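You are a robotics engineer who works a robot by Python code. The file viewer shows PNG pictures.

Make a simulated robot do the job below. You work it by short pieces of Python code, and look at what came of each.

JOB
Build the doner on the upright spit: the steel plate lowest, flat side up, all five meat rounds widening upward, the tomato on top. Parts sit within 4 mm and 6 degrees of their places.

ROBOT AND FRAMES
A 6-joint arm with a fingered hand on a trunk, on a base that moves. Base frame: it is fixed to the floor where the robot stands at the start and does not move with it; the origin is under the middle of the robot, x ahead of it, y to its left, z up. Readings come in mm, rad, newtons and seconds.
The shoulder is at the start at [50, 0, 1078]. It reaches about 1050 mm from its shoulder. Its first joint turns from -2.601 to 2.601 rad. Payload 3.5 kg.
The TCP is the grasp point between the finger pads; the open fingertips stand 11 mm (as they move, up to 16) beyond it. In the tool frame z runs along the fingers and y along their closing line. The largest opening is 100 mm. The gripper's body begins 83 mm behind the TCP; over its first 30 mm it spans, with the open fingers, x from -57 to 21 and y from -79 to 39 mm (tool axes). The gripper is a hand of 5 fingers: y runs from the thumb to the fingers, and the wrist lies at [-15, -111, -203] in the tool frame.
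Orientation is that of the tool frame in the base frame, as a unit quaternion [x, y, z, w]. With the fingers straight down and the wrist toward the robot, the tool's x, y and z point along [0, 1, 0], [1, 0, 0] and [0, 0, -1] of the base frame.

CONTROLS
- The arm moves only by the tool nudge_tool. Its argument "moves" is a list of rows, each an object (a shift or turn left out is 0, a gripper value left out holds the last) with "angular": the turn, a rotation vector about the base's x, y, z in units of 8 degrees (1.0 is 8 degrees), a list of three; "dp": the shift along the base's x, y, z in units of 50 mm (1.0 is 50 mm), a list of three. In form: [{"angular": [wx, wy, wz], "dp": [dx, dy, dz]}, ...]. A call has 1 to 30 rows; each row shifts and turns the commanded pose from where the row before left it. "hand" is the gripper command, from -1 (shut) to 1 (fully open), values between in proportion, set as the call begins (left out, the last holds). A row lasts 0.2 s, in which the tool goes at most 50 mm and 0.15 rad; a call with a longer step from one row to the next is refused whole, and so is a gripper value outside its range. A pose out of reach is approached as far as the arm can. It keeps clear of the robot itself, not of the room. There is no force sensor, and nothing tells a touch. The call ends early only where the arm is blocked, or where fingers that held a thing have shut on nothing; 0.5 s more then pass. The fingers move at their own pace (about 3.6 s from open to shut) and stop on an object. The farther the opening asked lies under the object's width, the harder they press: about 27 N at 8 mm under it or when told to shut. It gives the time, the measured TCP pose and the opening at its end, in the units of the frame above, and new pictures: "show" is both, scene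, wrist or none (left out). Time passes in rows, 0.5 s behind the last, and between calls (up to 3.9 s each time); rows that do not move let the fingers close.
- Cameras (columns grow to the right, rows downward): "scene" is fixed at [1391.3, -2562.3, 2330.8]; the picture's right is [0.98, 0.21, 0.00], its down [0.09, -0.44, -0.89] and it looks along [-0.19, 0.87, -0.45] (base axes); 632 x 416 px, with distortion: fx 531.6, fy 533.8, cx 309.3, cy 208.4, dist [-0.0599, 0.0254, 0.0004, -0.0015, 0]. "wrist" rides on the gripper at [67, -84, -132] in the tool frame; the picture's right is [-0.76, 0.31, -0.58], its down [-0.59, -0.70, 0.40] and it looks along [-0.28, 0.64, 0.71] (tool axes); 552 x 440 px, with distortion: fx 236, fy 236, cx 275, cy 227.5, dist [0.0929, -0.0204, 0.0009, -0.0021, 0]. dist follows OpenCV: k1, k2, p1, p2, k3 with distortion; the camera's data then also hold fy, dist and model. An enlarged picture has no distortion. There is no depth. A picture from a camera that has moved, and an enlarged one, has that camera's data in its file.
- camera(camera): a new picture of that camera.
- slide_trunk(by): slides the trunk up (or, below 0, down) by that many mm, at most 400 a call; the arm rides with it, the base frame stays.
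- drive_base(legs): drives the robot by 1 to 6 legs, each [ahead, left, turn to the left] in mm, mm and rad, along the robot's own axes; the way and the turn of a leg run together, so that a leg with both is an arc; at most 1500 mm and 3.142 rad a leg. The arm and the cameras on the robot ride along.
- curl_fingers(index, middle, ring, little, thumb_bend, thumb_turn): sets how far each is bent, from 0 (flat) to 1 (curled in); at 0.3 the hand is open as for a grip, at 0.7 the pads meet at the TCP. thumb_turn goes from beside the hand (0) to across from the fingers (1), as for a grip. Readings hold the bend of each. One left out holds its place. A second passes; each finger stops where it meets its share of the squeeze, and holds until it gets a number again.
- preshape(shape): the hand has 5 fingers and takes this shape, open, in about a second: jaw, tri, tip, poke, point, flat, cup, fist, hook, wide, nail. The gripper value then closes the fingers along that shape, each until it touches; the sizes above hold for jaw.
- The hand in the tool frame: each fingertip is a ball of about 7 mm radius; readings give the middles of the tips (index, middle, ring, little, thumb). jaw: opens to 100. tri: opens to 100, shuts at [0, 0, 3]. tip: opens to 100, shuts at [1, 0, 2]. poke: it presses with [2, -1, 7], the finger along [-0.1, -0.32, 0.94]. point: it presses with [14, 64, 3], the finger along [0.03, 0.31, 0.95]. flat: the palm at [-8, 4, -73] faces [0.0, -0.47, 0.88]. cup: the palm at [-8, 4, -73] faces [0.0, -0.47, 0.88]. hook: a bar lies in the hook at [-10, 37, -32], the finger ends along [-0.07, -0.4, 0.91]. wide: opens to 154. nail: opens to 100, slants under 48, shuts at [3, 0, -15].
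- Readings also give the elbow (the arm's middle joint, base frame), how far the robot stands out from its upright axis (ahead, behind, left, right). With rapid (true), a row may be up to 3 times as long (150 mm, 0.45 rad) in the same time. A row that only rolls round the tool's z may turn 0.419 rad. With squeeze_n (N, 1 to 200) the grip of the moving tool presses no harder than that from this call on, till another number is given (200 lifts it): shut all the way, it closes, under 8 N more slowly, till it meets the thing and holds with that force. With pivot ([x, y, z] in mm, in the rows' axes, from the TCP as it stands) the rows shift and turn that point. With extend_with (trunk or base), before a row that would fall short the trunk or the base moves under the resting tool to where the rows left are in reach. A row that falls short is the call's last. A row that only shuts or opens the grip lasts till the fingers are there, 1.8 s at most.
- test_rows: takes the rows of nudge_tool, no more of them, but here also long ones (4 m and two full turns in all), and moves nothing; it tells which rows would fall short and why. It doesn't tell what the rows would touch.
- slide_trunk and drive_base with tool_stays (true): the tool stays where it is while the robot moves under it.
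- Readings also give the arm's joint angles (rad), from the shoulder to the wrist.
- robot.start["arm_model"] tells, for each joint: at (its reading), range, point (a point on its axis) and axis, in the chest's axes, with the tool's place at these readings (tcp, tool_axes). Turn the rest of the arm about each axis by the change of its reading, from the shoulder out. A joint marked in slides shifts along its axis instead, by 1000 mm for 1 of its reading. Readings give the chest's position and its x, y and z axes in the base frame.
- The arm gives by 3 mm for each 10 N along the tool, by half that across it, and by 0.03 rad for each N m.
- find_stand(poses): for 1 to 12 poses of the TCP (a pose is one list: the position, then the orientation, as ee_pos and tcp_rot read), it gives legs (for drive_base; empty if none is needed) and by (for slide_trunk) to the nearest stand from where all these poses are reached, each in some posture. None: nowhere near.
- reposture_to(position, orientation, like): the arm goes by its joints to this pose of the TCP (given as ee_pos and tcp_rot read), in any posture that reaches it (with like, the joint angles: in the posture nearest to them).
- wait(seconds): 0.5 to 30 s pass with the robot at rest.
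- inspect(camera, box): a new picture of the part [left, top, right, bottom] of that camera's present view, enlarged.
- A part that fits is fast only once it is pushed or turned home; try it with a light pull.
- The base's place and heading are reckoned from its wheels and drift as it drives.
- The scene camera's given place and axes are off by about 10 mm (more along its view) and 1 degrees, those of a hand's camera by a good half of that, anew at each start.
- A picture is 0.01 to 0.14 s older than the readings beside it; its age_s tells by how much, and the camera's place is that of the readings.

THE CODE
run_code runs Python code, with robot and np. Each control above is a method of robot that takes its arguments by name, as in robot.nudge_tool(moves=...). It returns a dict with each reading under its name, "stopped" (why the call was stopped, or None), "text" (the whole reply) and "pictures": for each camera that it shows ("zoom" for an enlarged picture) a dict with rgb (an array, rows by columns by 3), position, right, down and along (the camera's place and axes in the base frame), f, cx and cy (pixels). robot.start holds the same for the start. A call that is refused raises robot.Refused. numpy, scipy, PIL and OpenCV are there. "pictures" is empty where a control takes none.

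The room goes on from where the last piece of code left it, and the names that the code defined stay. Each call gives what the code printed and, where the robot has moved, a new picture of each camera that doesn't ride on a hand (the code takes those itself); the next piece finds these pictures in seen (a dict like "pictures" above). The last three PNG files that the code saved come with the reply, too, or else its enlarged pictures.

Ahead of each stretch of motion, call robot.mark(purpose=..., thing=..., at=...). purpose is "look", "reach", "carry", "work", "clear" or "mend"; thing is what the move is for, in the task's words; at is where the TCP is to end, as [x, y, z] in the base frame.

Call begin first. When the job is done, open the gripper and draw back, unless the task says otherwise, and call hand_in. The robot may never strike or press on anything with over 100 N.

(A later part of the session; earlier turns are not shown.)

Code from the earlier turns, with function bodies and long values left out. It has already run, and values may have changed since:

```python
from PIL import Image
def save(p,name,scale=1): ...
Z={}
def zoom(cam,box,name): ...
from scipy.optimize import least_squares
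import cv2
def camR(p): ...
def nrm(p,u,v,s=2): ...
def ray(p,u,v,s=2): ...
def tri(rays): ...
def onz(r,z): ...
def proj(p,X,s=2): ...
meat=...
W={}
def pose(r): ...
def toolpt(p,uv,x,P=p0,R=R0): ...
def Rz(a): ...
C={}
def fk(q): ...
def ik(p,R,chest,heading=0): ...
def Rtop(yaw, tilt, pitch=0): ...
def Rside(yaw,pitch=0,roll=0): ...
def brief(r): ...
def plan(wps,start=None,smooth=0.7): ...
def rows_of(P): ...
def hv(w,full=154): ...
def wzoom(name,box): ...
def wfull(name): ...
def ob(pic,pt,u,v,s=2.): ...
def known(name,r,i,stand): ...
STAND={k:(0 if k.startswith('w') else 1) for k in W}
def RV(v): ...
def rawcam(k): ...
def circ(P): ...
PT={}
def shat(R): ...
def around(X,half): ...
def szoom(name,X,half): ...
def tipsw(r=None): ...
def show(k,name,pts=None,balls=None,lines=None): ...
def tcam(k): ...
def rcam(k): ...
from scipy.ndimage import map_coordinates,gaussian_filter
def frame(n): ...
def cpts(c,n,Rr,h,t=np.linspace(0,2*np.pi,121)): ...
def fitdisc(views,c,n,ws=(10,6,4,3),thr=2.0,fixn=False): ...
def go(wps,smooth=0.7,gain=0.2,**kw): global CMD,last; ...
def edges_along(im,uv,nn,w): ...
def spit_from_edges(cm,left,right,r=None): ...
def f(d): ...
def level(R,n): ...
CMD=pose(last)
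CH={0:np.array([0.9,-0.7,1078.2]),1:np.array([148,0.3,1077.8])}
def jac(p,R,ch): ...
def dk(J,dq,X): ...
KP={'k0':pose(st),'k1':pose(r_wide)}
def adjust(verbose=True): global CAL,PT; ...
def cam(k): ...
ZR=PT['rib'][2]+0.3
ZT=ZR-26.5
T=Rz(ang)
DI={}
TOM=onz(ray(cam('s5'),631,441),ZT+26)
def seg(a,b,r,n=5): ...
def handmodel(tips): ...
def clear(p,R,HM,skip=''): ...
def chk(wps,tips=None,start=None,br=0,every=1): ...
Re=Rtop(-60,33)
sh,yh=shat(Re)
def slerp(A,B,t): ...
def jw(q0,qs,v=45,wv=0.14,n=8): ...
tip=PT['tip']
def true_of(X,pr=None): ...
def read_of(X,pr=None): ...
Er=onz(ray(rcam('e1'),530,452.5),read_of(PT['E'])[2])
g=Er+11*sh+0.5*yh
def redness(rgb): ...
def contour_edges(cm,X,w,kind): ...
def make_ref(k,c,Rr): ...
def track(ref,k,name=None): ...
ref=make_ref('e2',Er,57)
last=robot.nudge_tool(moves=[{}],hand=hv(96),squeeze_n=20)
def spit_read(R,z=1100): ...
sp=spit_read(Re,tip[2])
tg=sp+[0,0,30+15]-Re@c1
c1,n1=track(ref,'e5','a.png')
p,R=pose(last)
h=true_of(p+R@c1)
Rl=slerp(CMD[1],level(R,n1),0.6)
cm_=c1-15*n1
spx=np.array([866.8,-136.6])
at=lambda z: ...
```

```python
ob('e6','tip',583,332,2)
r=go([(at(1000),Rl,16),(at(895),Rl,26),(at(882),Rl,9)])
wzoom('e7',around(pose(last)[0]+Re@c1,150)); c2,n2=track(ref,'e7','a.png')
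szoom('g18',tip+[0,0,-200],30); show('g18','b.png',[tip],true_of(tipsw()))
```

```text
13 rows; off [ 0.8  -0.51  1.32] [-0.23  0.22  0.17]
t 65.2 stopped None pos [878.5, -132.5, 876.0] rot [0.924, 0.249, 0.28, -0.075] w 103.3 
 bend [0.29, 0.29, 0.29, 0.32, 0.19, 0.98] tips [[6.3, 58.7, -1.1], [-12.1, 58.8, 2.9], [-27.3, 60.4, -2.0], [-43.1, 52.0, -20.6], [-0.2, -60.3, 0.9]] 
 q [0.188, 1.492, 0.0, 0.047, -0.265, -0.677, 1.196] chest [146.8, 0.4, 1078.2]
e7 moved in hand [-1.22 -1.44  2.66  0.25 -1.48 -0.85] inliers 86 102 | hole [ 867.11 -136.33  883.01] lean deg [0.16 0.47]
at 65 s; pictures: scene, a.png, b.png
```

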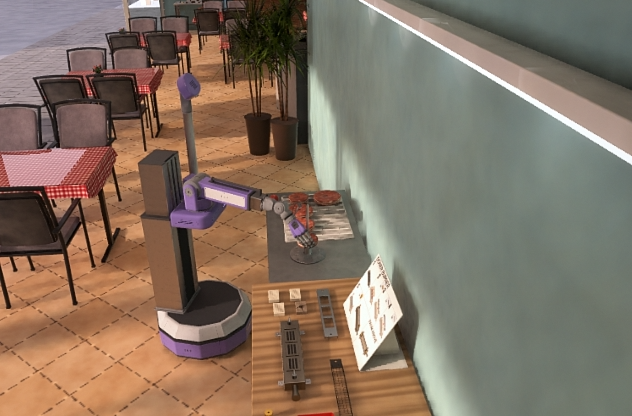

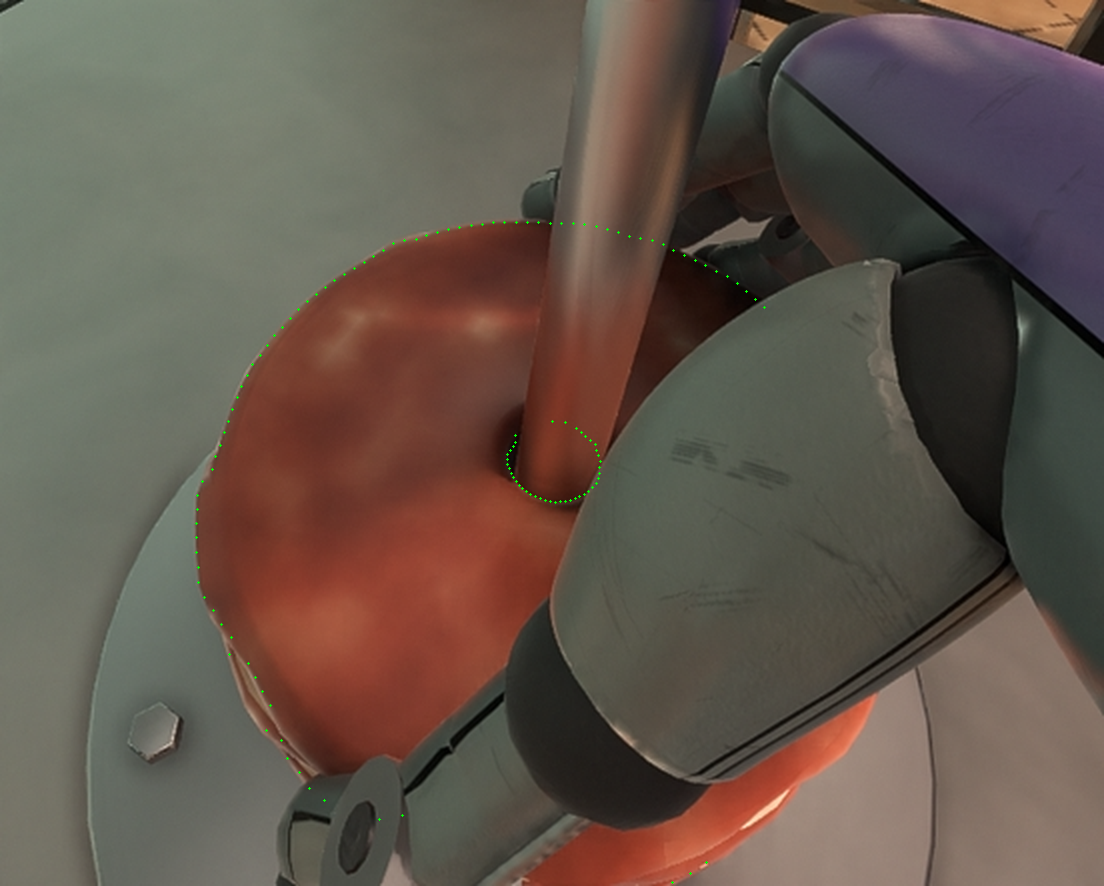

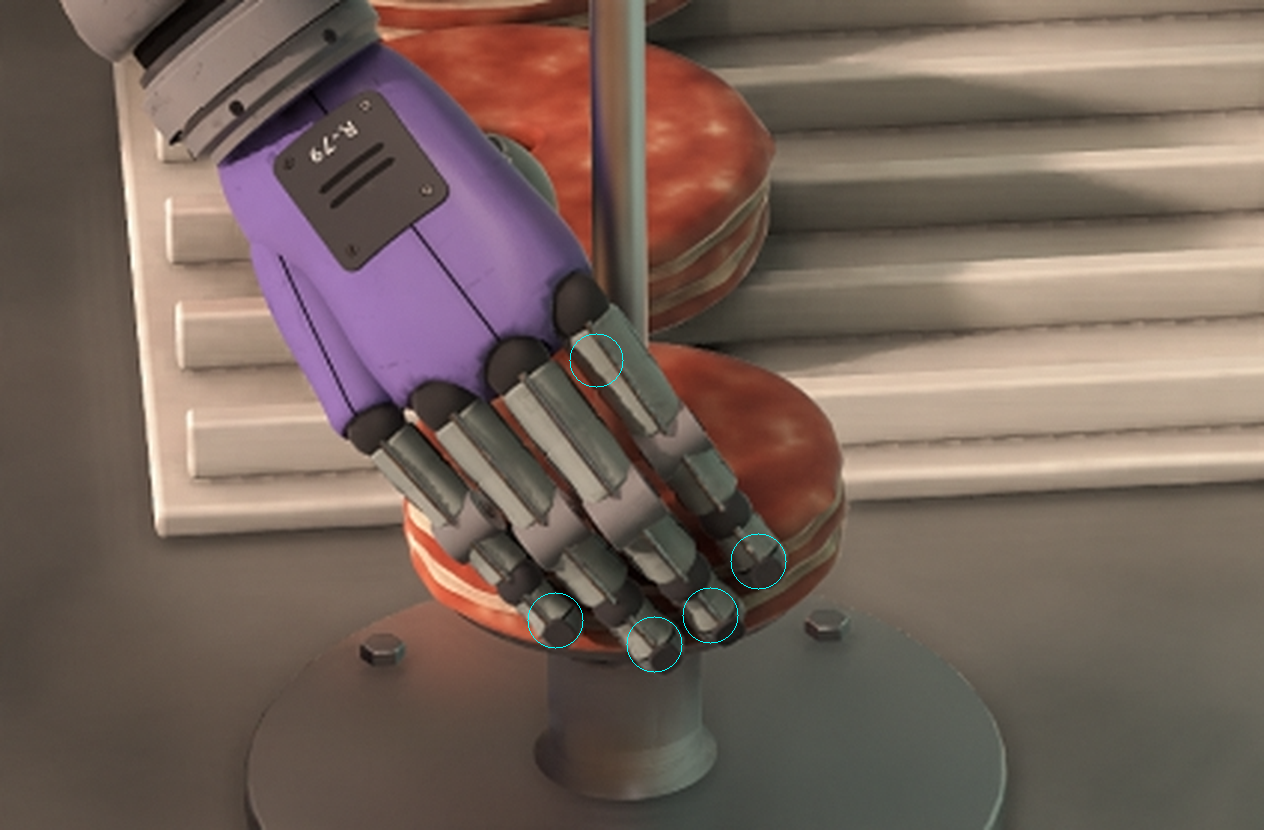

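```python
print('behind',onz(ray(cam('s7'),186,122),750),onz(ray(cam('s7'),141,225),750),onz(ray(cam('s7'),120,480),0),onz(ray(cam('s7'),62,597),0),onz(ray(cam('s7'),150,465),0))
ob('e7','b_far_right',155,731,2) if np.linalg.norm(proj(cam('e7'),PT['b_far_right'])[0]-[155,731])<15 else print('no match',proj(cam('e7'),PT['b_far_right']))
robot.mark(purpose='clear',thing='smallest meat round',at=[678,-138,925])
last=robot.nudge_tool(moves=[{}],hand=hv(128))
p,R=CMD
r=go([(p-8*sh+[0,0,12],R,14),(p-14*sh+[0,0,50],R,28)],hand=hv(146))
wzoom('e8',around(np.r_[spx,881],150)); show('e8','a.png')
```

```text
behind [-1092.14  1211.35   750.  ] [-834.8   562.45  750.  ] [-1051.98   564.27     0.  ] [-906.64   88.61    0.  ] [-1014.1    645.04     0.  ]
6 rows; off [-0.34  0.4   1.76] [-0.03 -0.27  0.02]
t 68.5 stopped None pos [865.4, -138.7, 926.7] rot [0.923, 0.248, 0.284, -0.075] w 146.6 
 bend [0.14, 0.16, 0.13, 0.01, 0.0, 1.0] tips [[6.0, 80.0, -17.1], [-10.6, 80.6, -13.0], [-28.2, 79.9, -16.2], [-46.6, 73.2, -37.8], [0.5, -82.1, -12.2]] 
 q [0.208, 1.587, 0.0, 0.033, -0.22, -0.757, 1.138] chest [146.6, 0.7, 1078.2]
at 68 s; pictures: scene, a.png
```

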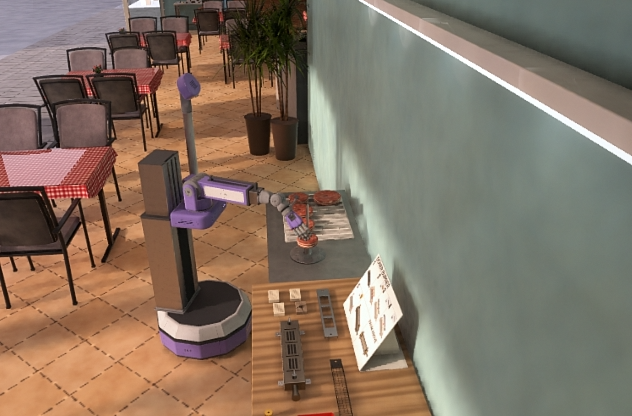

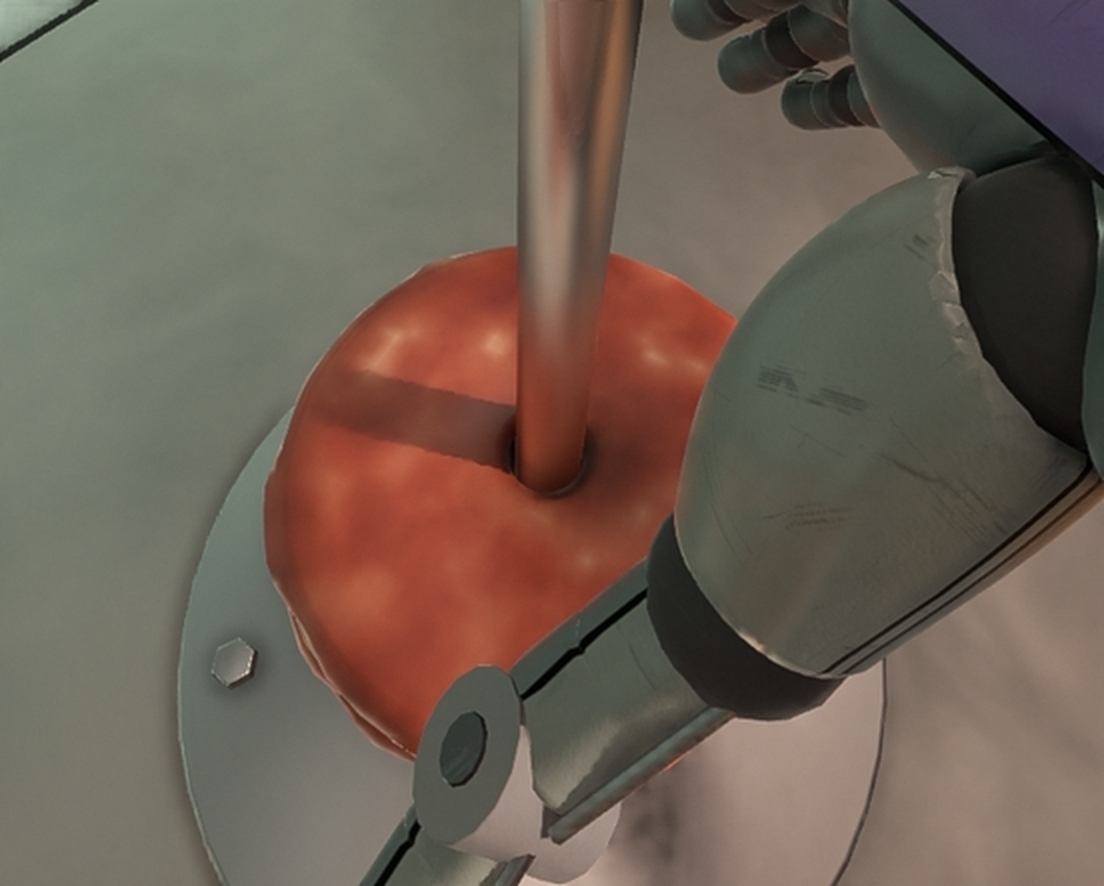

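```python
ob('e8','b_far_right',233,660,2)
robot.mark(purpose='reach',thing='second meat round',at=[686,452,827])
last=robot.drive_base(legs=[[-95,-168,0]]); brief(last); print(last['robot x, y, heading'])
for k in W: STAND.setdefault(k,1)
stand=2; ch=np.array(last['chest position']); CH[2]=ch; CMD=pose(last)
wfull('m0'); show('m0','a.png',[PT[k] for k in PT if k.startswith('b_')]+[tip])
szoom('g19',tip+[0,0,-230],24); show('g19','b.png')
```

```text
t 70.3 stopped None pos [772.9, -306.9, 925.2] rot [0.923, 0.247, 0.284, -0.075] w 146.6 
 bend [0.14, 0.16, 0.13, 0.01, 0.0, 1.0] tips [[6.0, 80.0, -17.1], [-10.6, 80.6, -13.0], [-28.2, 79.9, -16.2], [-46.6, 73.2, -37.8], [0.5, -82.1, -12.2]] 
 q [0.208, 1.587, 0.0, 0.033, -0.22, -0.756, 1.138] chest [53.7, -166.9, 1077.9]
[52.5, -166.2, -0.0]
Traceback (most recent call last):
  File "code38", line 6, in <module>
    wfull('m0'); show('m0','a.png',[PT[k] for k in PT if k.startswith('b_')]+[tip])
                 ~~~~^^^^^^^^^^^^^^^^^^^^^^^^^^^^^^^^^^^^^^^^^^^^^^^^^^^^^^^^^^^^^^
  File "code14", line 20, in show
    for u,v in proj(c,np.array(pts,float)): cv2.drawMarker(im,(int(round(u)),int(round(v))),(0,255,0),cv2.MARKER_CROSS,12,1)
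                                            ~~~~~~~~~~~~~~^^^^^^^^^^^^^^^^^^^^^^^^^^^^^^^^^^^^^^^^^^^^^^^^^^^^^^^^^^^^^^^^^^
cv2.error: OpenCV(4.12.0) :-1: error: (-5:Bad argument) in function 'drawMarker'
> Overload resolution failed:
>  - Can't parse 'position'. Sequence item with index 0 has a wrong type
>  - Can't parse 'position'. Sequence item with index 0 has a wrong type
at 70 s; pictures: scene
```

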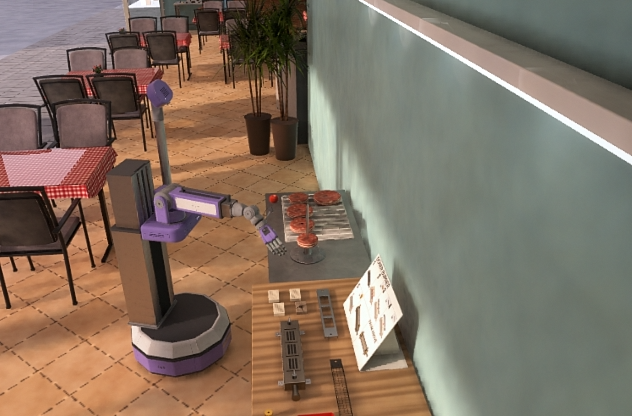

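```python
show('m0','a.png',[PT[k] for k in ('b_near_left','b_near_right')])
szoom('g19',[815,-230,880],30); show('g19','b.png',None,true_of(tipsw())); r_19=last; print(proj(cam('g19'),true_of(tipsw())))
```

```text
[[439.42 502.99]
 [394.86 558.39]
 [328.11 594.73]
 [207.58 572.84]
 [254.24 204.43]]
at 70 s; pictures: a.png, b.png
```

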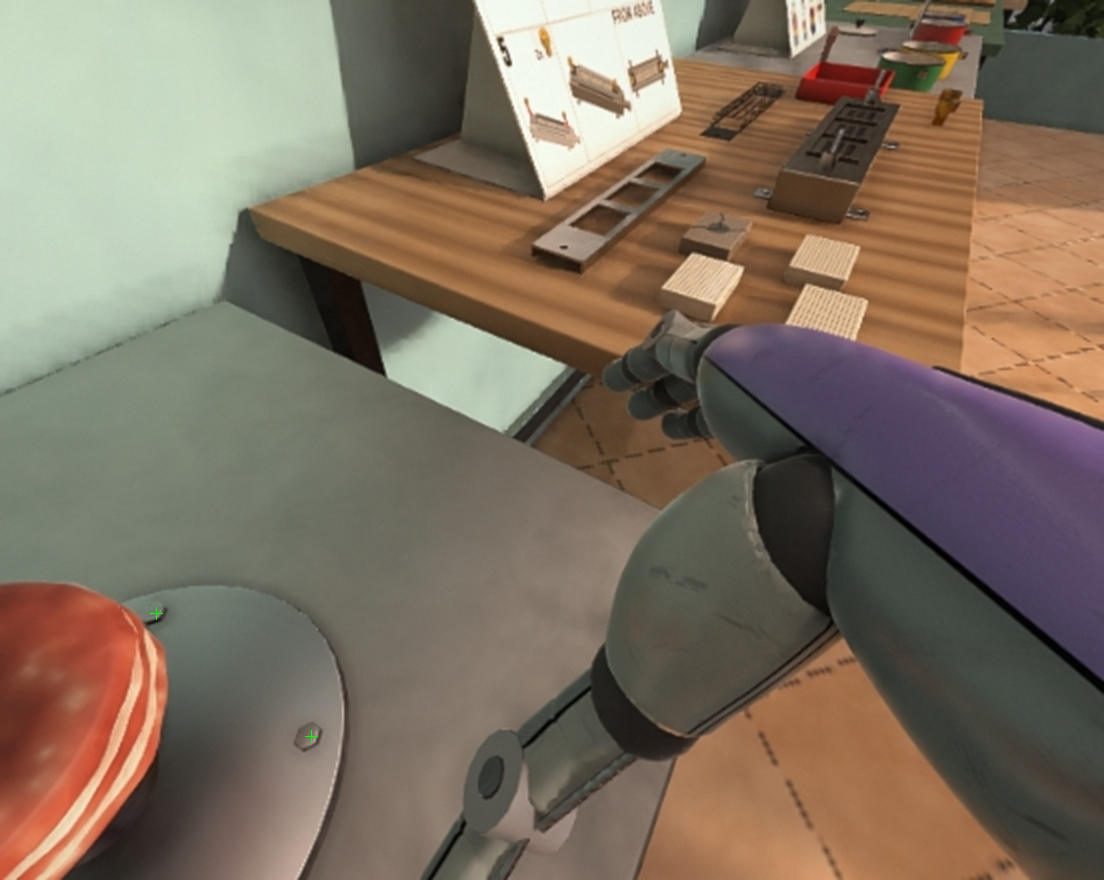

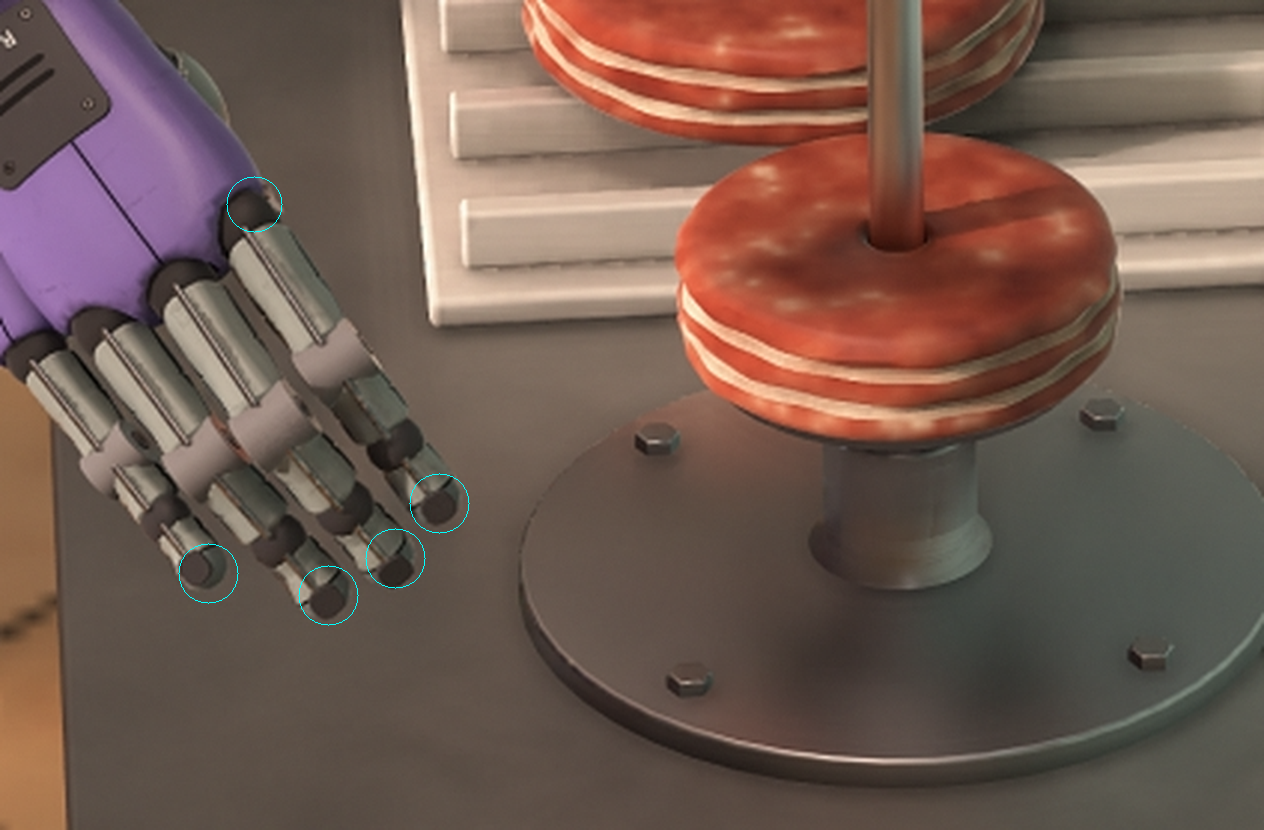

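```python
ob('m0','b_near_left',308,736,1); ob('m0','b_near_right',152.5,613,2)
for i,uv in enumerate([(434,502),(391,562),(322,596),(202,569)]):
    known('k4%d'%i,r_19,i,2); KP['k4%d'%i]=pose(r_19); ob('g19','k4%d'%i,*uv,6)
adjust(); tip=PT['tip']
def refresh():
    global ZR,ZT,TOM,tip
    tip=PT['tip']; ZR=PT['rib'][2]+0.3; ZT=ZR-26.5
    for k,(c,l,r_) in meat.items(): C[k]=PT[k] if k in PT else onz(ray(cam('s1'),*c),PT['E'][2])
    TOM=onz(ray(cam('s5'),631,441),ZT+26)
refresh()
def height_on_spit(k,u,v):
    o,d=ray(cam(k),u,v); t=((tip-o)[:2]@d[:2])/(d[:2]@d[:2]); return o+t*d
print('E top',height_on_spit('g19',896,238))
ON=list('ABCD'); STACK=[(57,ZT+100)]
Ra=Rtop(-28,33); sh,yh=shat(Ra); gA=read_of(C['A'],(C['A'],Ra))+11*sh
q0=ik(*CMD,ch)[0]; q1=ik([gA[0]-3,gA[1]-15,925],Ra,ch)[0]
qm=q0*0.7+q1*0.3; qm[3]=0.012; qm[1]=1.63
wps=jw(q0,[qm,q1])+[([gA[0],gA[1],875],Ra,35)]
P=chk(wps)
```

```text
wrist [ 1.39  1.16  8.36  7.93 -4.23  2.96] scene [ 1.03 -1.53 -0.87 -4.62  1.08  7.84] dq [ 0.19 -1.63 -2.54 -1.5  -0.48 -0.44] stands [-0.73 -0.97  0.7   0.92  0.04  0.96 -0.   -0.   -0.  ] cost 41.52020258242113 129
[[-0.06  0.05 -0.07 -0.19 -0.59  0.26]
 [-0.05 -0.08 -0.04 -0.11  0.08 -0.04]
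 [ 0.43  0.1  -0.4  -0.91  0.01 -0.34]
 [ 0.16 -0.21  0.11  0.44 -0.54 -0.18]
 [-0.02  0.19  0.    0.24  0.02  0.09]
 [-0.05  0.55 -0.48 -0.42  0.01  0.05]
 [-0.13 -0.41  0.27 -0.19  0.37  0.05]
 [ 0.08 -0.65  0.46 -0.43 -0.13 -0.11]
 [ 0.32 -0.03  0.12 -0.03 -0.38 -0.03]
 [-0.28 -0.14 -0.02 -0.11  0.23 -0.11]
 [-0.56  0.32 -0.08  0.26  0.41 -0.25]
 [-0.12  0.26 -0.37  0.73 -0.03 -0.26]
 [ 0.29 -0.11  0.1  -0.12 -0.25  0.08]
 [-0.08 -0.02 -0.01 -0.01  0.05 -0.03]]
E [985.71 159.55 836.29] [1.98 2.71 1.56]
b_far_left [791.4  -96.65 791.66] [1.52 2.26 1.16]
b_far_right [904.66 -62.23 791.66] [1.61 2.44 1.16]
b_near_left [ 826.42 -210.32  791.67] [1.46 2.24 1.16]
b_near_right [ 939.56 -175.46  791.68] [1.56 2.47 1.16]
board [1094.46   77.92  788.06] [2.09 3.18 2.02]
collar [ 865.54 -136.13  828.71] [1.5  2.32 1.19]
hub [1044.75 -192.94  802.32] [1.61 2.71 1.26]
plate [1108.09  -62.71  802.47] [1.73 2.85 1.33]
rib [1080.07   88.87  807.52] [2.08 3.11 1.94]
tip [ 865.56 -136.14 1093.08] [1.51 2.31 1.16]
resid ('g11', 'top', 647, 217.5, 5) [-0.74  2.01]
E top [ 865.47 -136.16  882.07]
[ 773. -307.  925.] [ 608. -273. 1084.] [ 0.21  1.58  0.    0.04 -0.22 -0.75  1.14] {}
[ 773. -303.  926.] [ 608. -270. 1085.] [ 0.2   1.58  0.    0.04 -0.22 -0.76  1.14] {}
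[ 774. -279.  929.] [ 608. -250. 1088.] [ 0.16  1.59  0.    0.03 -0.24 -0.77  1.16] {}
[ 775. -238.  934.] [ 608. -216. 1093.] [ 0.1   1.6   0.    0.03 -0.26 -0.78  1.2 ] {}
[ 773. -196.  939.] [ 605. -180. 1098.] [ 0.03  1.61  0.    0.02 -0.29 -0.8   1.24] {}
[ 769. -154.  944.] [ 599. -145. 1102.] [-0.04  1.62  0.    0.02 -0.32 -0.81  1.28] {}
[ 765. -113.  948.] [ 595. -110. 1106.] [-0.11  1.63  0.    0.02 -0.34 -0.83  1.32] {}
[769. -71. 948.] [ 600.  -74. 1107.] [-0.18  1.63  0.    0.03 -0.37 -0.85  1.37] {'spit': 33}
[776. -28. 946.] [ 609.  -37. 1106.] [-0.25  1.62  0.    0.04 -0.4  -0.86  1.4 ] {'spit': 45}
[782.  15. 943.] [ 616.    1. 1105.] [-0.32  1.62  0.    0.06 -0.42 -0.88  1.44] {}
[784.  58. 941.] [ 620.   39. 1103.] [-0.38  1.62  0.    0.08 -0.45 -0.89  1.48] {}
[784. 102. 939.] [ 621.   78. 1102.] [-0.44  1.61  0.    0.09 -0.47 -0.91  1.52] {}
[781. 146. 937.] [ 619.  117. 1100.] [-0.5   1.61  0.    0.11 -0.5  -0.92  1.55] {}
[775. 189. 935.] [ 614.  156. 1099.] [-0.56  1.6   0.    0.12 -0.52 -0.94  1.59] {}
[767. 232. 933.] [ 607.  195. 1097.] [-0.62  1.6   0.    0.14 -0.54 -0.95  1.62] {}
[756. 275. 932.] [ 597.  234. 1095.] [-0.68  1.6   0.    0.16 -0.57 -0.97  1.65] {}
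[742. 318. 930.] [ 584.  273. 1093.] [-0.74  1.59  0.    0.17 -0.59 -0.98  1.69] {}
[726. 359. 928.] [ 568.  311. 1091.] [-0.8   1.59  0.    0.19 -0.61 -0.99  1.72] {}
[707. 400. 927.] [ 550.  348. 1089.] [-0.85  1.59  0.    0.2  -0.63 -1.01  1.75] {}
[692. 433. 918.] [ 536.  378. 1080.] [-0.9   1.57  0.    0.22 -0.65 -1.01  1.79] {}
[688. 451. 896.] [ 532.  394. 1058.] [-0.92  1.54  0.    0.23 -0.67 -0.99  1.82] {}
[688. 457. 878.] [ 532.  400. 1040.] [-0.92  1.52  0.    0.23 -0.69 -0.98  1.84] {'A': 35, 'C': 44}
[689. 457. 875.] [ 533.  401. 1037.] [-0.92  1.51  0.    0.23 -0.69 -0.97  1.85] {'A': 32, 'C': 41}
every row is in reach
at 70 s; pictures: scene
```

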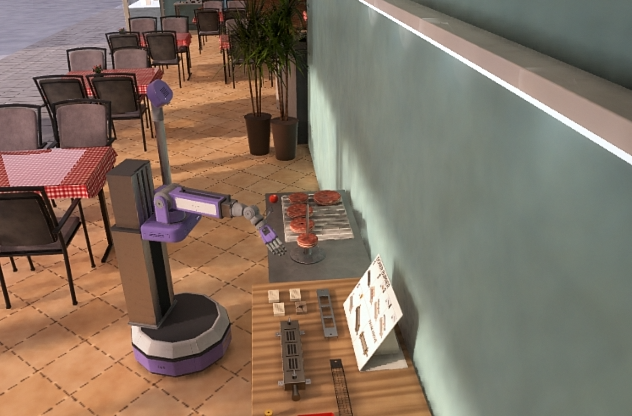

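```python
r=go(wps)
wzoom('a1',around(read_of(C['A']),160)); show('a1','a.png',[C['A']],true_of(tipsw()),[cpts(C['A'],[0,0,1],DI['A']/2,-3)]); print(proj(cam('a1'),C['A']))
wfull('a1f'); show('a1f','b.png',[C['B']]); print(proj(cam('a1f'),C['B']))
```

```text
22 rows; off [-0.4   0.21  0.1 ] [ 0.17  0.2  -0.18]
t 75.9 stopped None pos [688.2, 457.7, 875.1] rot [0.823, 0.492, 0.243, -0.148] w 146.6 
 bend [0.14, 0.16, 0.13, 0.01, 0.0, 1.0] tips [[6.0, 80.0, -17.1], [-10.6, 80.6, -13.0], [-28.2, 79.9, -16.2], [-46.6, 73.2, -37.8], [0.5, -82.1, -12.2]] 
 q [-0.922, 1.515, 0.0, 0.23, -0.682, -0.974, 1.847] chest [53.7, -164.5, 1077.6]
[[551.18 455.48]]
[[425.97 342.61]]
at 76 s; pictures: scene, a.png, b.png
```

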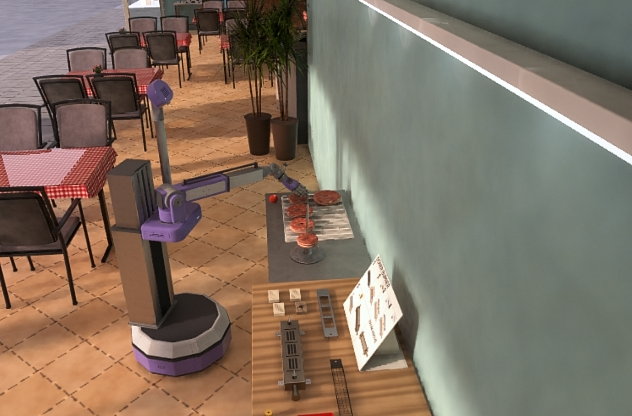

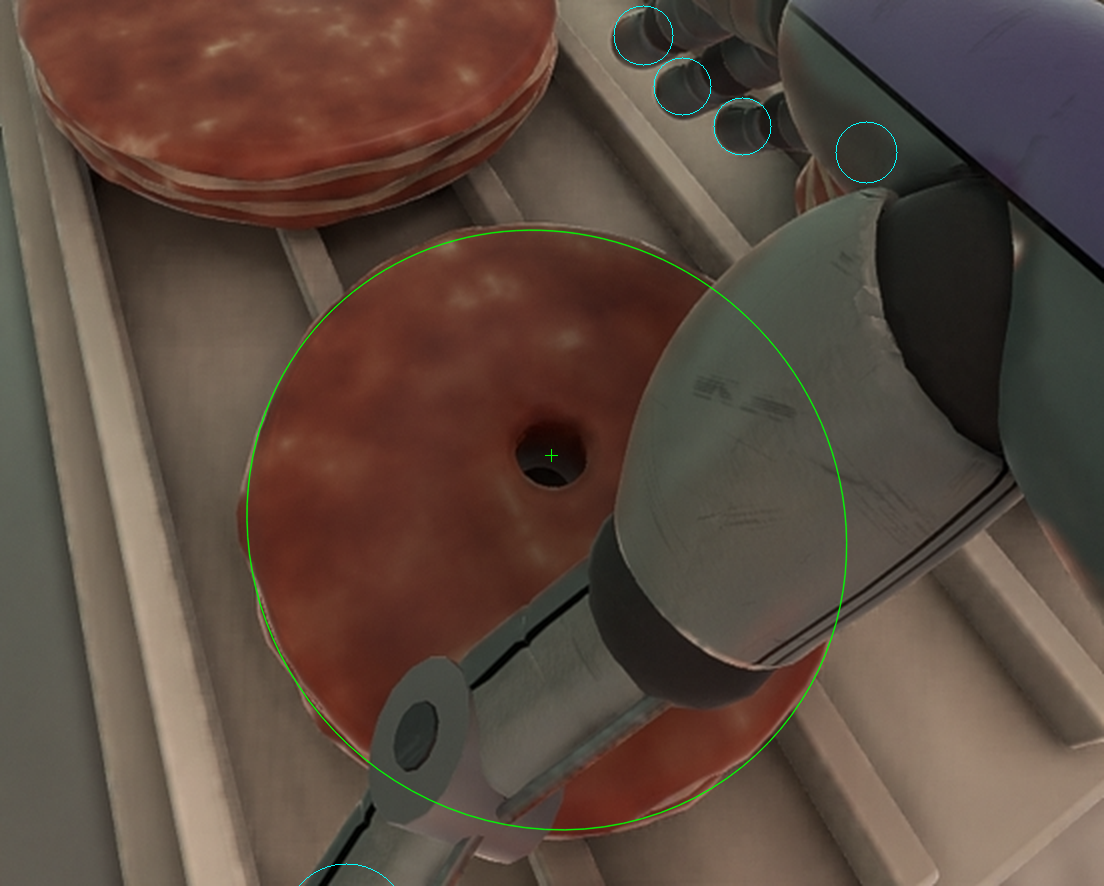

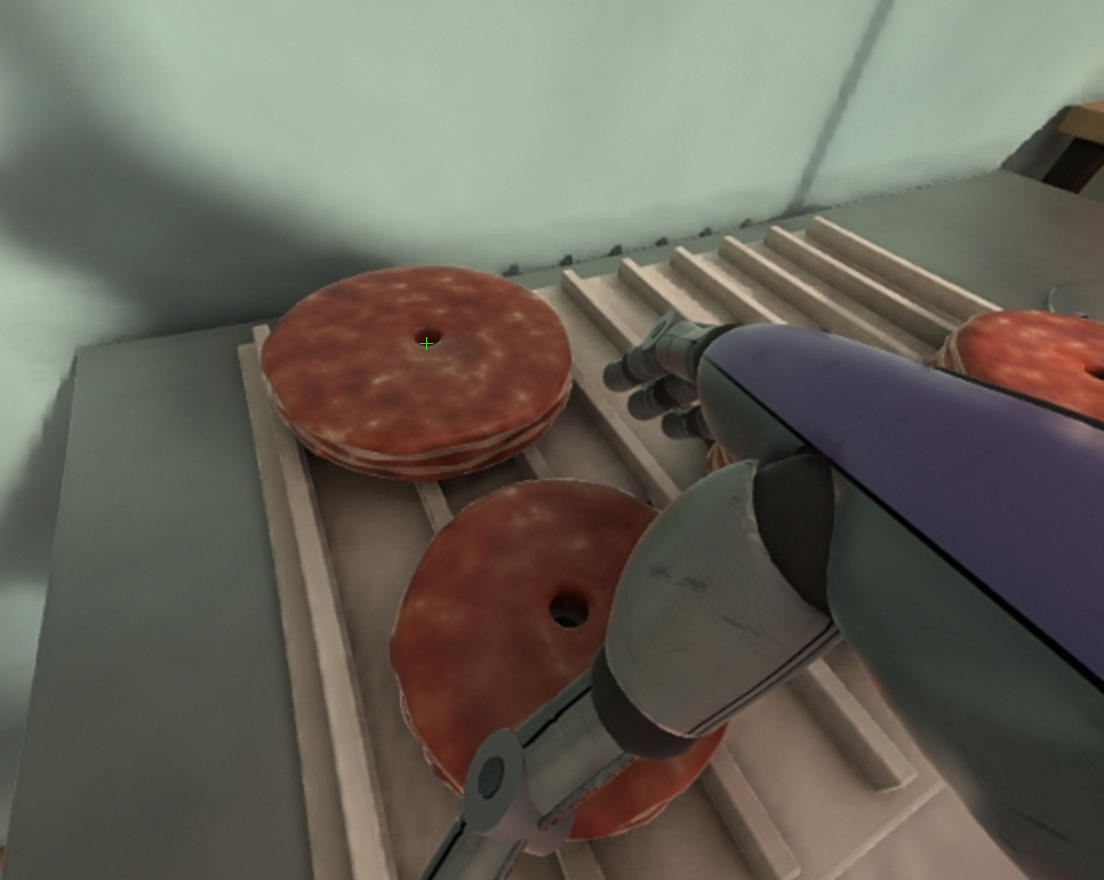

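```python
def tx(k,uv,x):
    o,d=ray(tcam(k),*uv); return o+d*(x-o[0])/d[0]
for k,uv,t in [('a1',(416,735),(-82.1,-12.2)),('e1',(405,800),(-74.9,-5.2)),('f2',(498,798),(-70.6,-2.9)),('e4',(345,842),(-59.9,1.9)),('w0',(479,750),(-57.4,3.7)),('f6a',(450,777),(-35.1,0)),('f7a',(465,621),(-33,2.8)),('f9a',(481,638),(-23.7,3.2))]: print('thumb IP',tx(k,uv,10),t)
for k,uv,t in [('a1f',(667,325),(80,-17)),('e2',(659,71),(68.6,-7.7)),('f4a',(686,85),(59.2,-2.6)),('f5a',(656,134),(49.7,2)),('f6a',(653,180),(37.1,5)),('f7a',(675,42),(31.2,3.7)),('f9a',(636,188),(19.5,3.4))]: print('index PIP',tx(k,uv,16),t)
ob('a1','A',551.5,455,3); ob('s1','A',333,211,3); ob('s1','B',850,190,3); ob('a1f','B',428,337.5,1)
adjust(False); refresh(); print(PT['A'],PT['B'],PT['A']@T,PT['B']@T)
save(szoom('g20',C['A']+[0,0,50],24),'a.png',2)
```

```text
thumb IP [ 10.   -64.45 -29.26] (-82.1, -12.2)
thumb IP [ 10.   -67.33 -32.92] (-74.9, -5.2)
thumb IP [ 10.   -67.35 -34.17] (-70.6, -2.9)
thumb IP [ 10.   -63.32 -20.47] (-59.9, 1.9)
thumb IP [ 10.   -60.24 -20.63] (-57.4, 3.7)
thumb IP [ 10.   -53.66 -24.85] (-35.1, 0)
thumb IP [ 10.   -45.72 -20.14] (-33, 2.8)
thumb IP [ 10.   -37.41 -20.25] (-23.7, 3.2)
index PIP [ 16.    63.05 -54.35] (80, -17)
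index PIP [ 16.    57.7  -43.09] (68.6, -7.7)
index PIP [ 16.    50.42 -38.3 ] (59.2, -2.6)
index PIP [ 16.    40.72 -34.15] (49.7, 2)
index PIP [ 16.    33.82 -33.16] (37.1, 5)
index PIP [ 16.    38.96 -30.8 ] (31.2, 3.7)
index PIP [ 16.    35.29 -28.39] (19.5, 3.4)
[681.56 445.14 837.01] [860.89 495.7  838.7 ] [780.59 230.96 837.01] [966.89 227.96 838.7 ]
at 76 s; pictures: a.png
```

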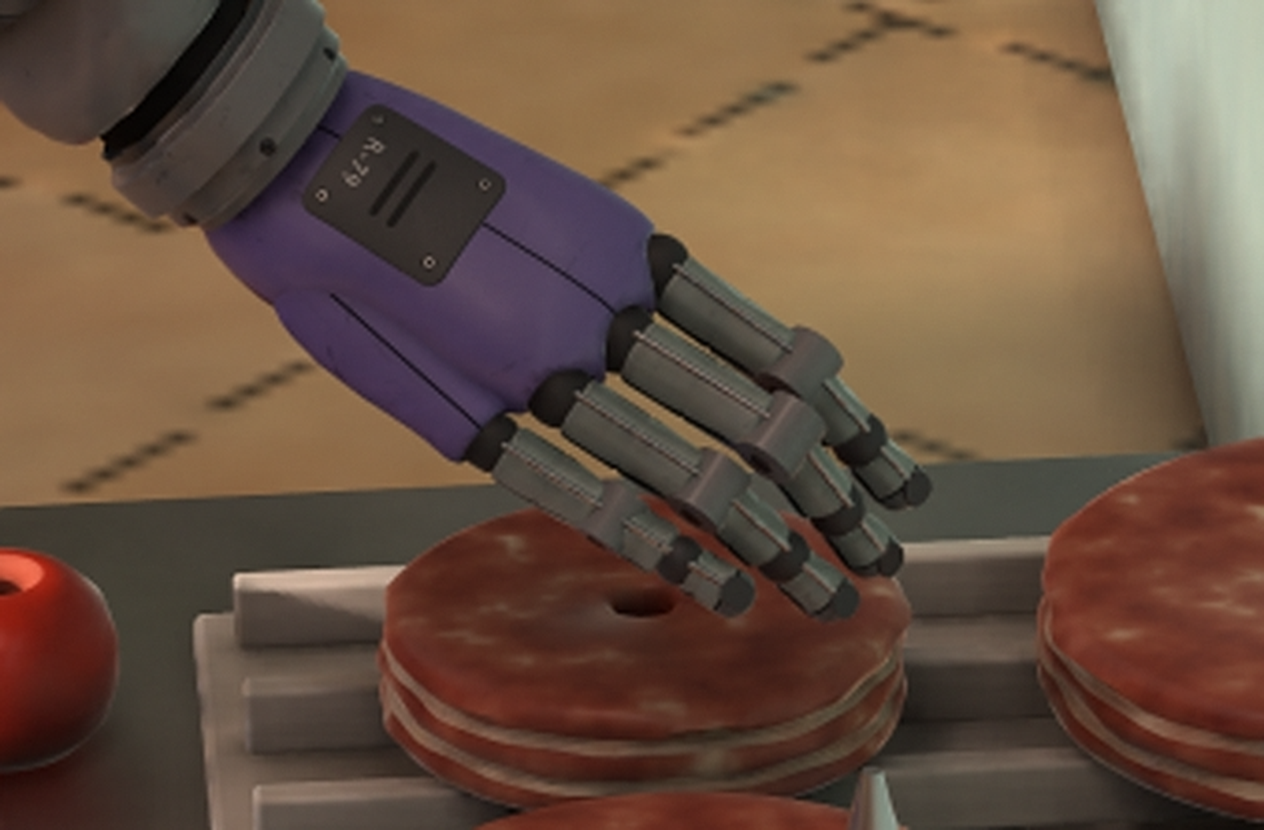

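```python
Ra=Rtop(-28,33,3); sh,yh=shat(Ra); print(Ra[2])
Ar=onz(ray(rcam('a1'),551.5,455),read_of(PT['A'])[2]); print(Ar)
g=Ar+11*sh; g[2]=Ar[2]-12.5
r=go([(g,Ra,20)],hand=hv(140))
wzoom('a2',around(Ar,170)); show('a2','a.png',None,true_of(tipsw())); print(tipsw())
ref=make_ref('a2',Ar,65.3)
save(szoom('g21',C['A']+[0,0,15],24),'b.png',2)
```

```text
[ 0.54 -0.04 -0.84]
[684.13 448.15 838.2 ]
6 rows; off [-0.82 -0.01  0.4 ] [-0.06  0.16  0.02]
t 77.6 stopped None pos [688.2, 458.0, 826.1] rot [0.818, 0.5, 0.229, -0.168] w 140.6 
 bend [0.17, 0.18, 0.16, 0.04, 0.0, 1.0] tips [[5.7, 75.2, -13.7], [-11.2, 77.0, -9.5], [-27.9, 78.0, -13.8], [-45.1, 70.9, -36.3], [0.8, -78.8, -10.1]] 
 q [-0.906, 1.454, 0.0, 0.236, -0.641, -0.902, 1.836] chest [53.6, -164.9, 1077.7]
[[754.93 421.97 837.23]
 [750.74 410.77 824.46]
 [744.15 395.78 818.95]
 [726.35 374.84 828.81]
 [615.89 488.45 838.62]]
hole [683.51 447.99   7.51]
at 78 s; pictures: scene, a.png, b.png
```

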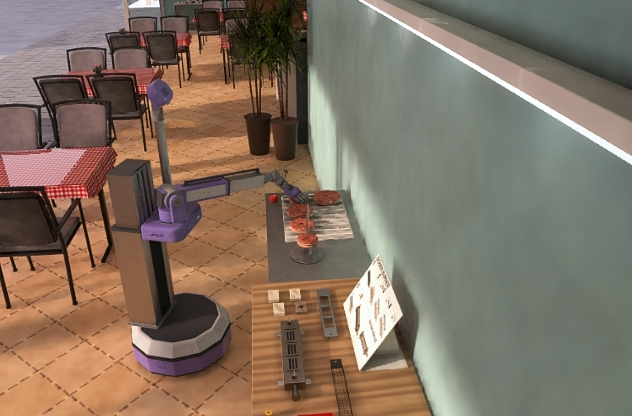

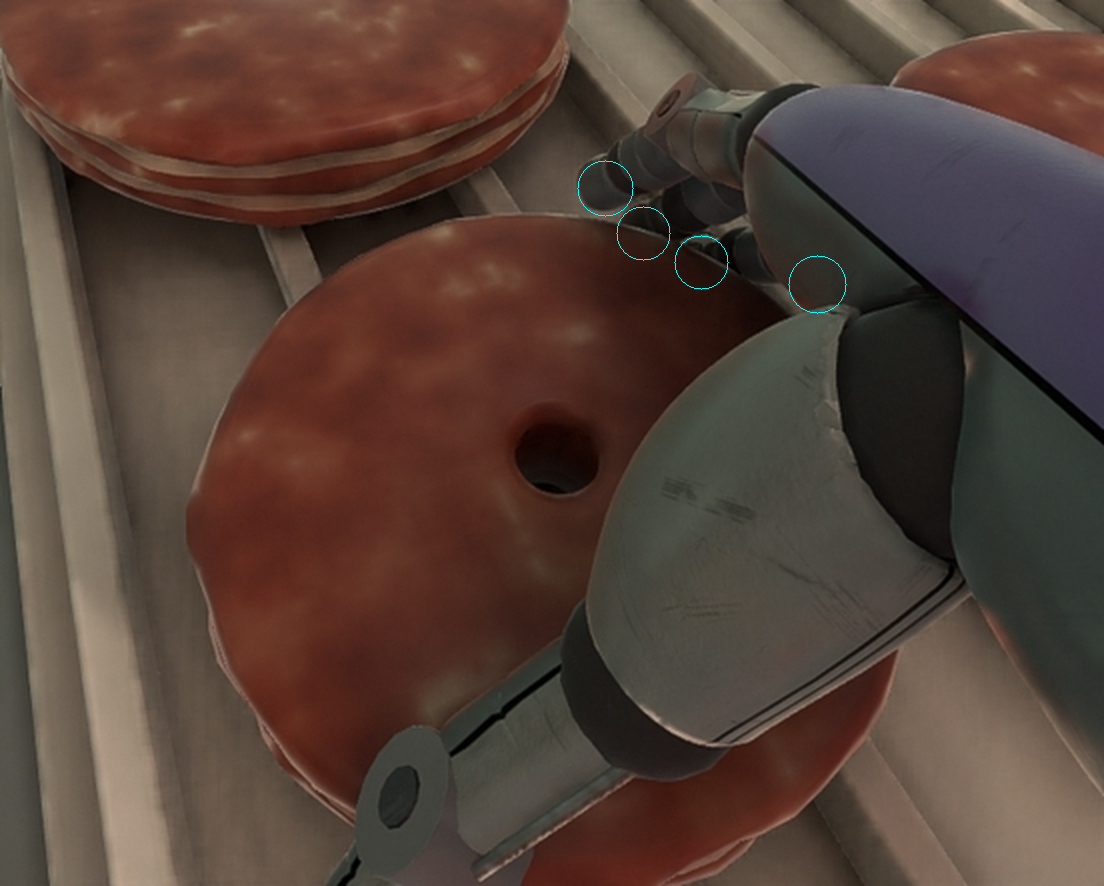

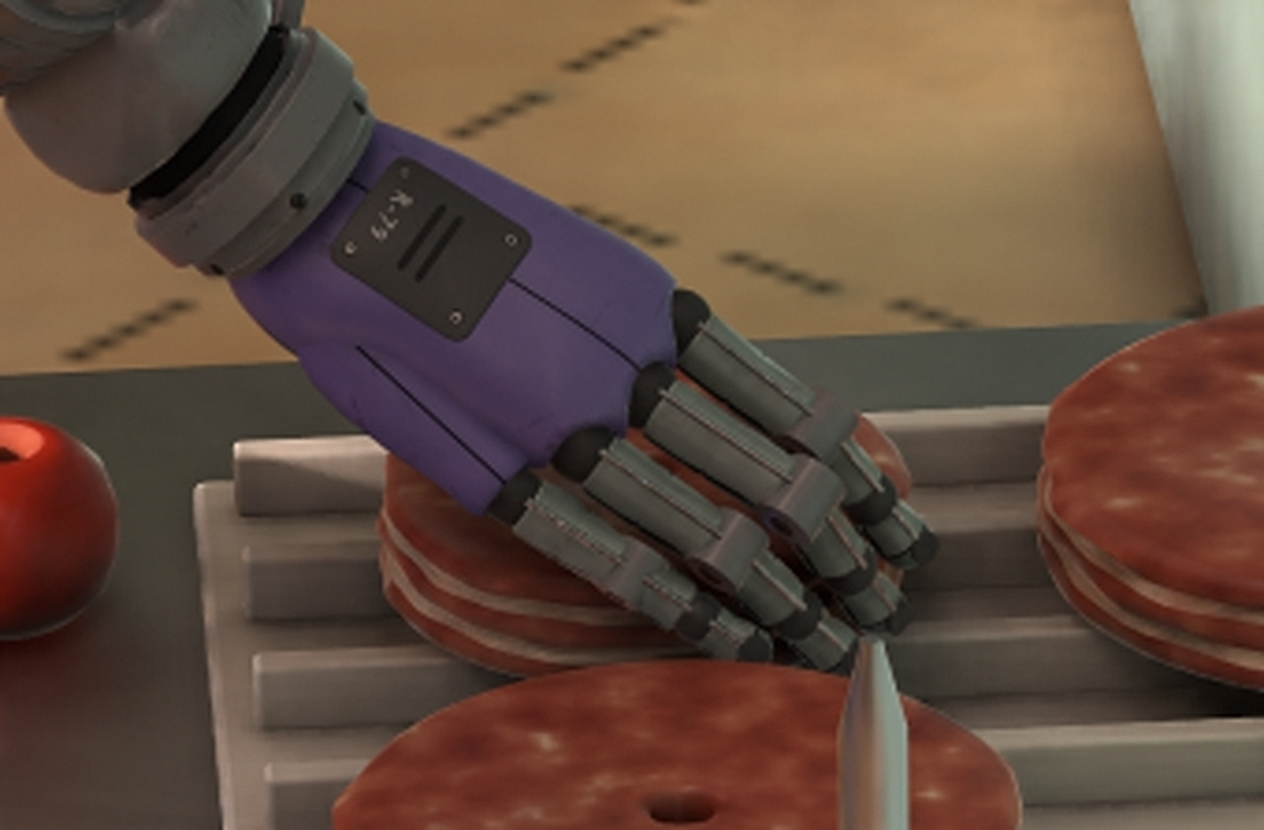

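```python
last=robot.nudge_tool(moves=[{'dp':[0,0,-1/50]},{'dp':[0,0,-1/50]},{}],hand=hv(112),squeeze_n=20); brief(last); CMD=(CMD[0]-[0,0,2],CMD[1]); print(tipsw())
wzoom('a3',around(Ar,170)); track(ref,'a3','a.png')
robot.mark(purpose='carry',thing='second meat round',at=[876,-130,902])
r=go([(g+[0,0,15],Ra,10)])
wzoom('a4',around(Ar+[0,0,15],170)); c1,n1=track(ref,'a4','b.png')
save(szoom('g22',C['A']+[0,0,15],24),'c.png',2)
```

```text
t 78.7 stopped None pos [687.8, 458.7, 825.9] rot [0.818, 0.501, 0.23, -0.165] w 127.2 
 bend [0.21, 0.22, 0.21, 0.18, 0.0, 1.0] tips [[6.6, 70.1, -9.0], [-11.6, 70.8, -6.2], [-26.8, 71.0, -8.0], [-43.7, 62.6, -27.2], [1.2, -72.2, -3.9]] 
 q [-0.909, 1.452, 0.0, 0.236, -0.653, -0.904, 1.843] chest [53.5, -164.8, 1077.6]
[[751.25 428.   834.26]
 [745.33 415.56 822.03]
 [739.17 403.27 815.3 ]
 [720.96 384.82 822.61]
 [622.81 489.68 832.67]]
a3 moved in hand [-0.28 -0.35 -0.61  0.91 -0.01 -0.8 ] inliers 123 132 | hole [682.5  448.38 838.39] lean deg [-0.01  0.07]
5 rows; off [-2.22  0.69  3.3 ] [ 0.14 -0.02  0.16]
t 80.3 stopped None pos [686.8, 458.7, 844.0] rot [0.817, 0.501, 0.231, -0.169] w 116.6 
 bend [0.34, 0.25, 0.23, 0.24, 0.06, 1.0] tips [[6.1, 55.0, -2.2], [-10.9, 65.8, -1.5], [-27.9, 68.4, -5.7], [-42.1, 57.7, -23.8], [3.2, -59.5, 0.7]] 
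 q [-0.909, 1.477, 0.0, 0.232, -0.634, -0.916, 1.826] chest [53.3, -164.7, 1077.7]
a4 moved in hand [ -3.99  -6.07   7.2  -15.68   1.94  -7.36] inliers 42 69 | hole [676.59 452.01 848.11] lean deg [-16.     5.99]
at 80 s; pictures: scene, a.png, b.png, c.png
```

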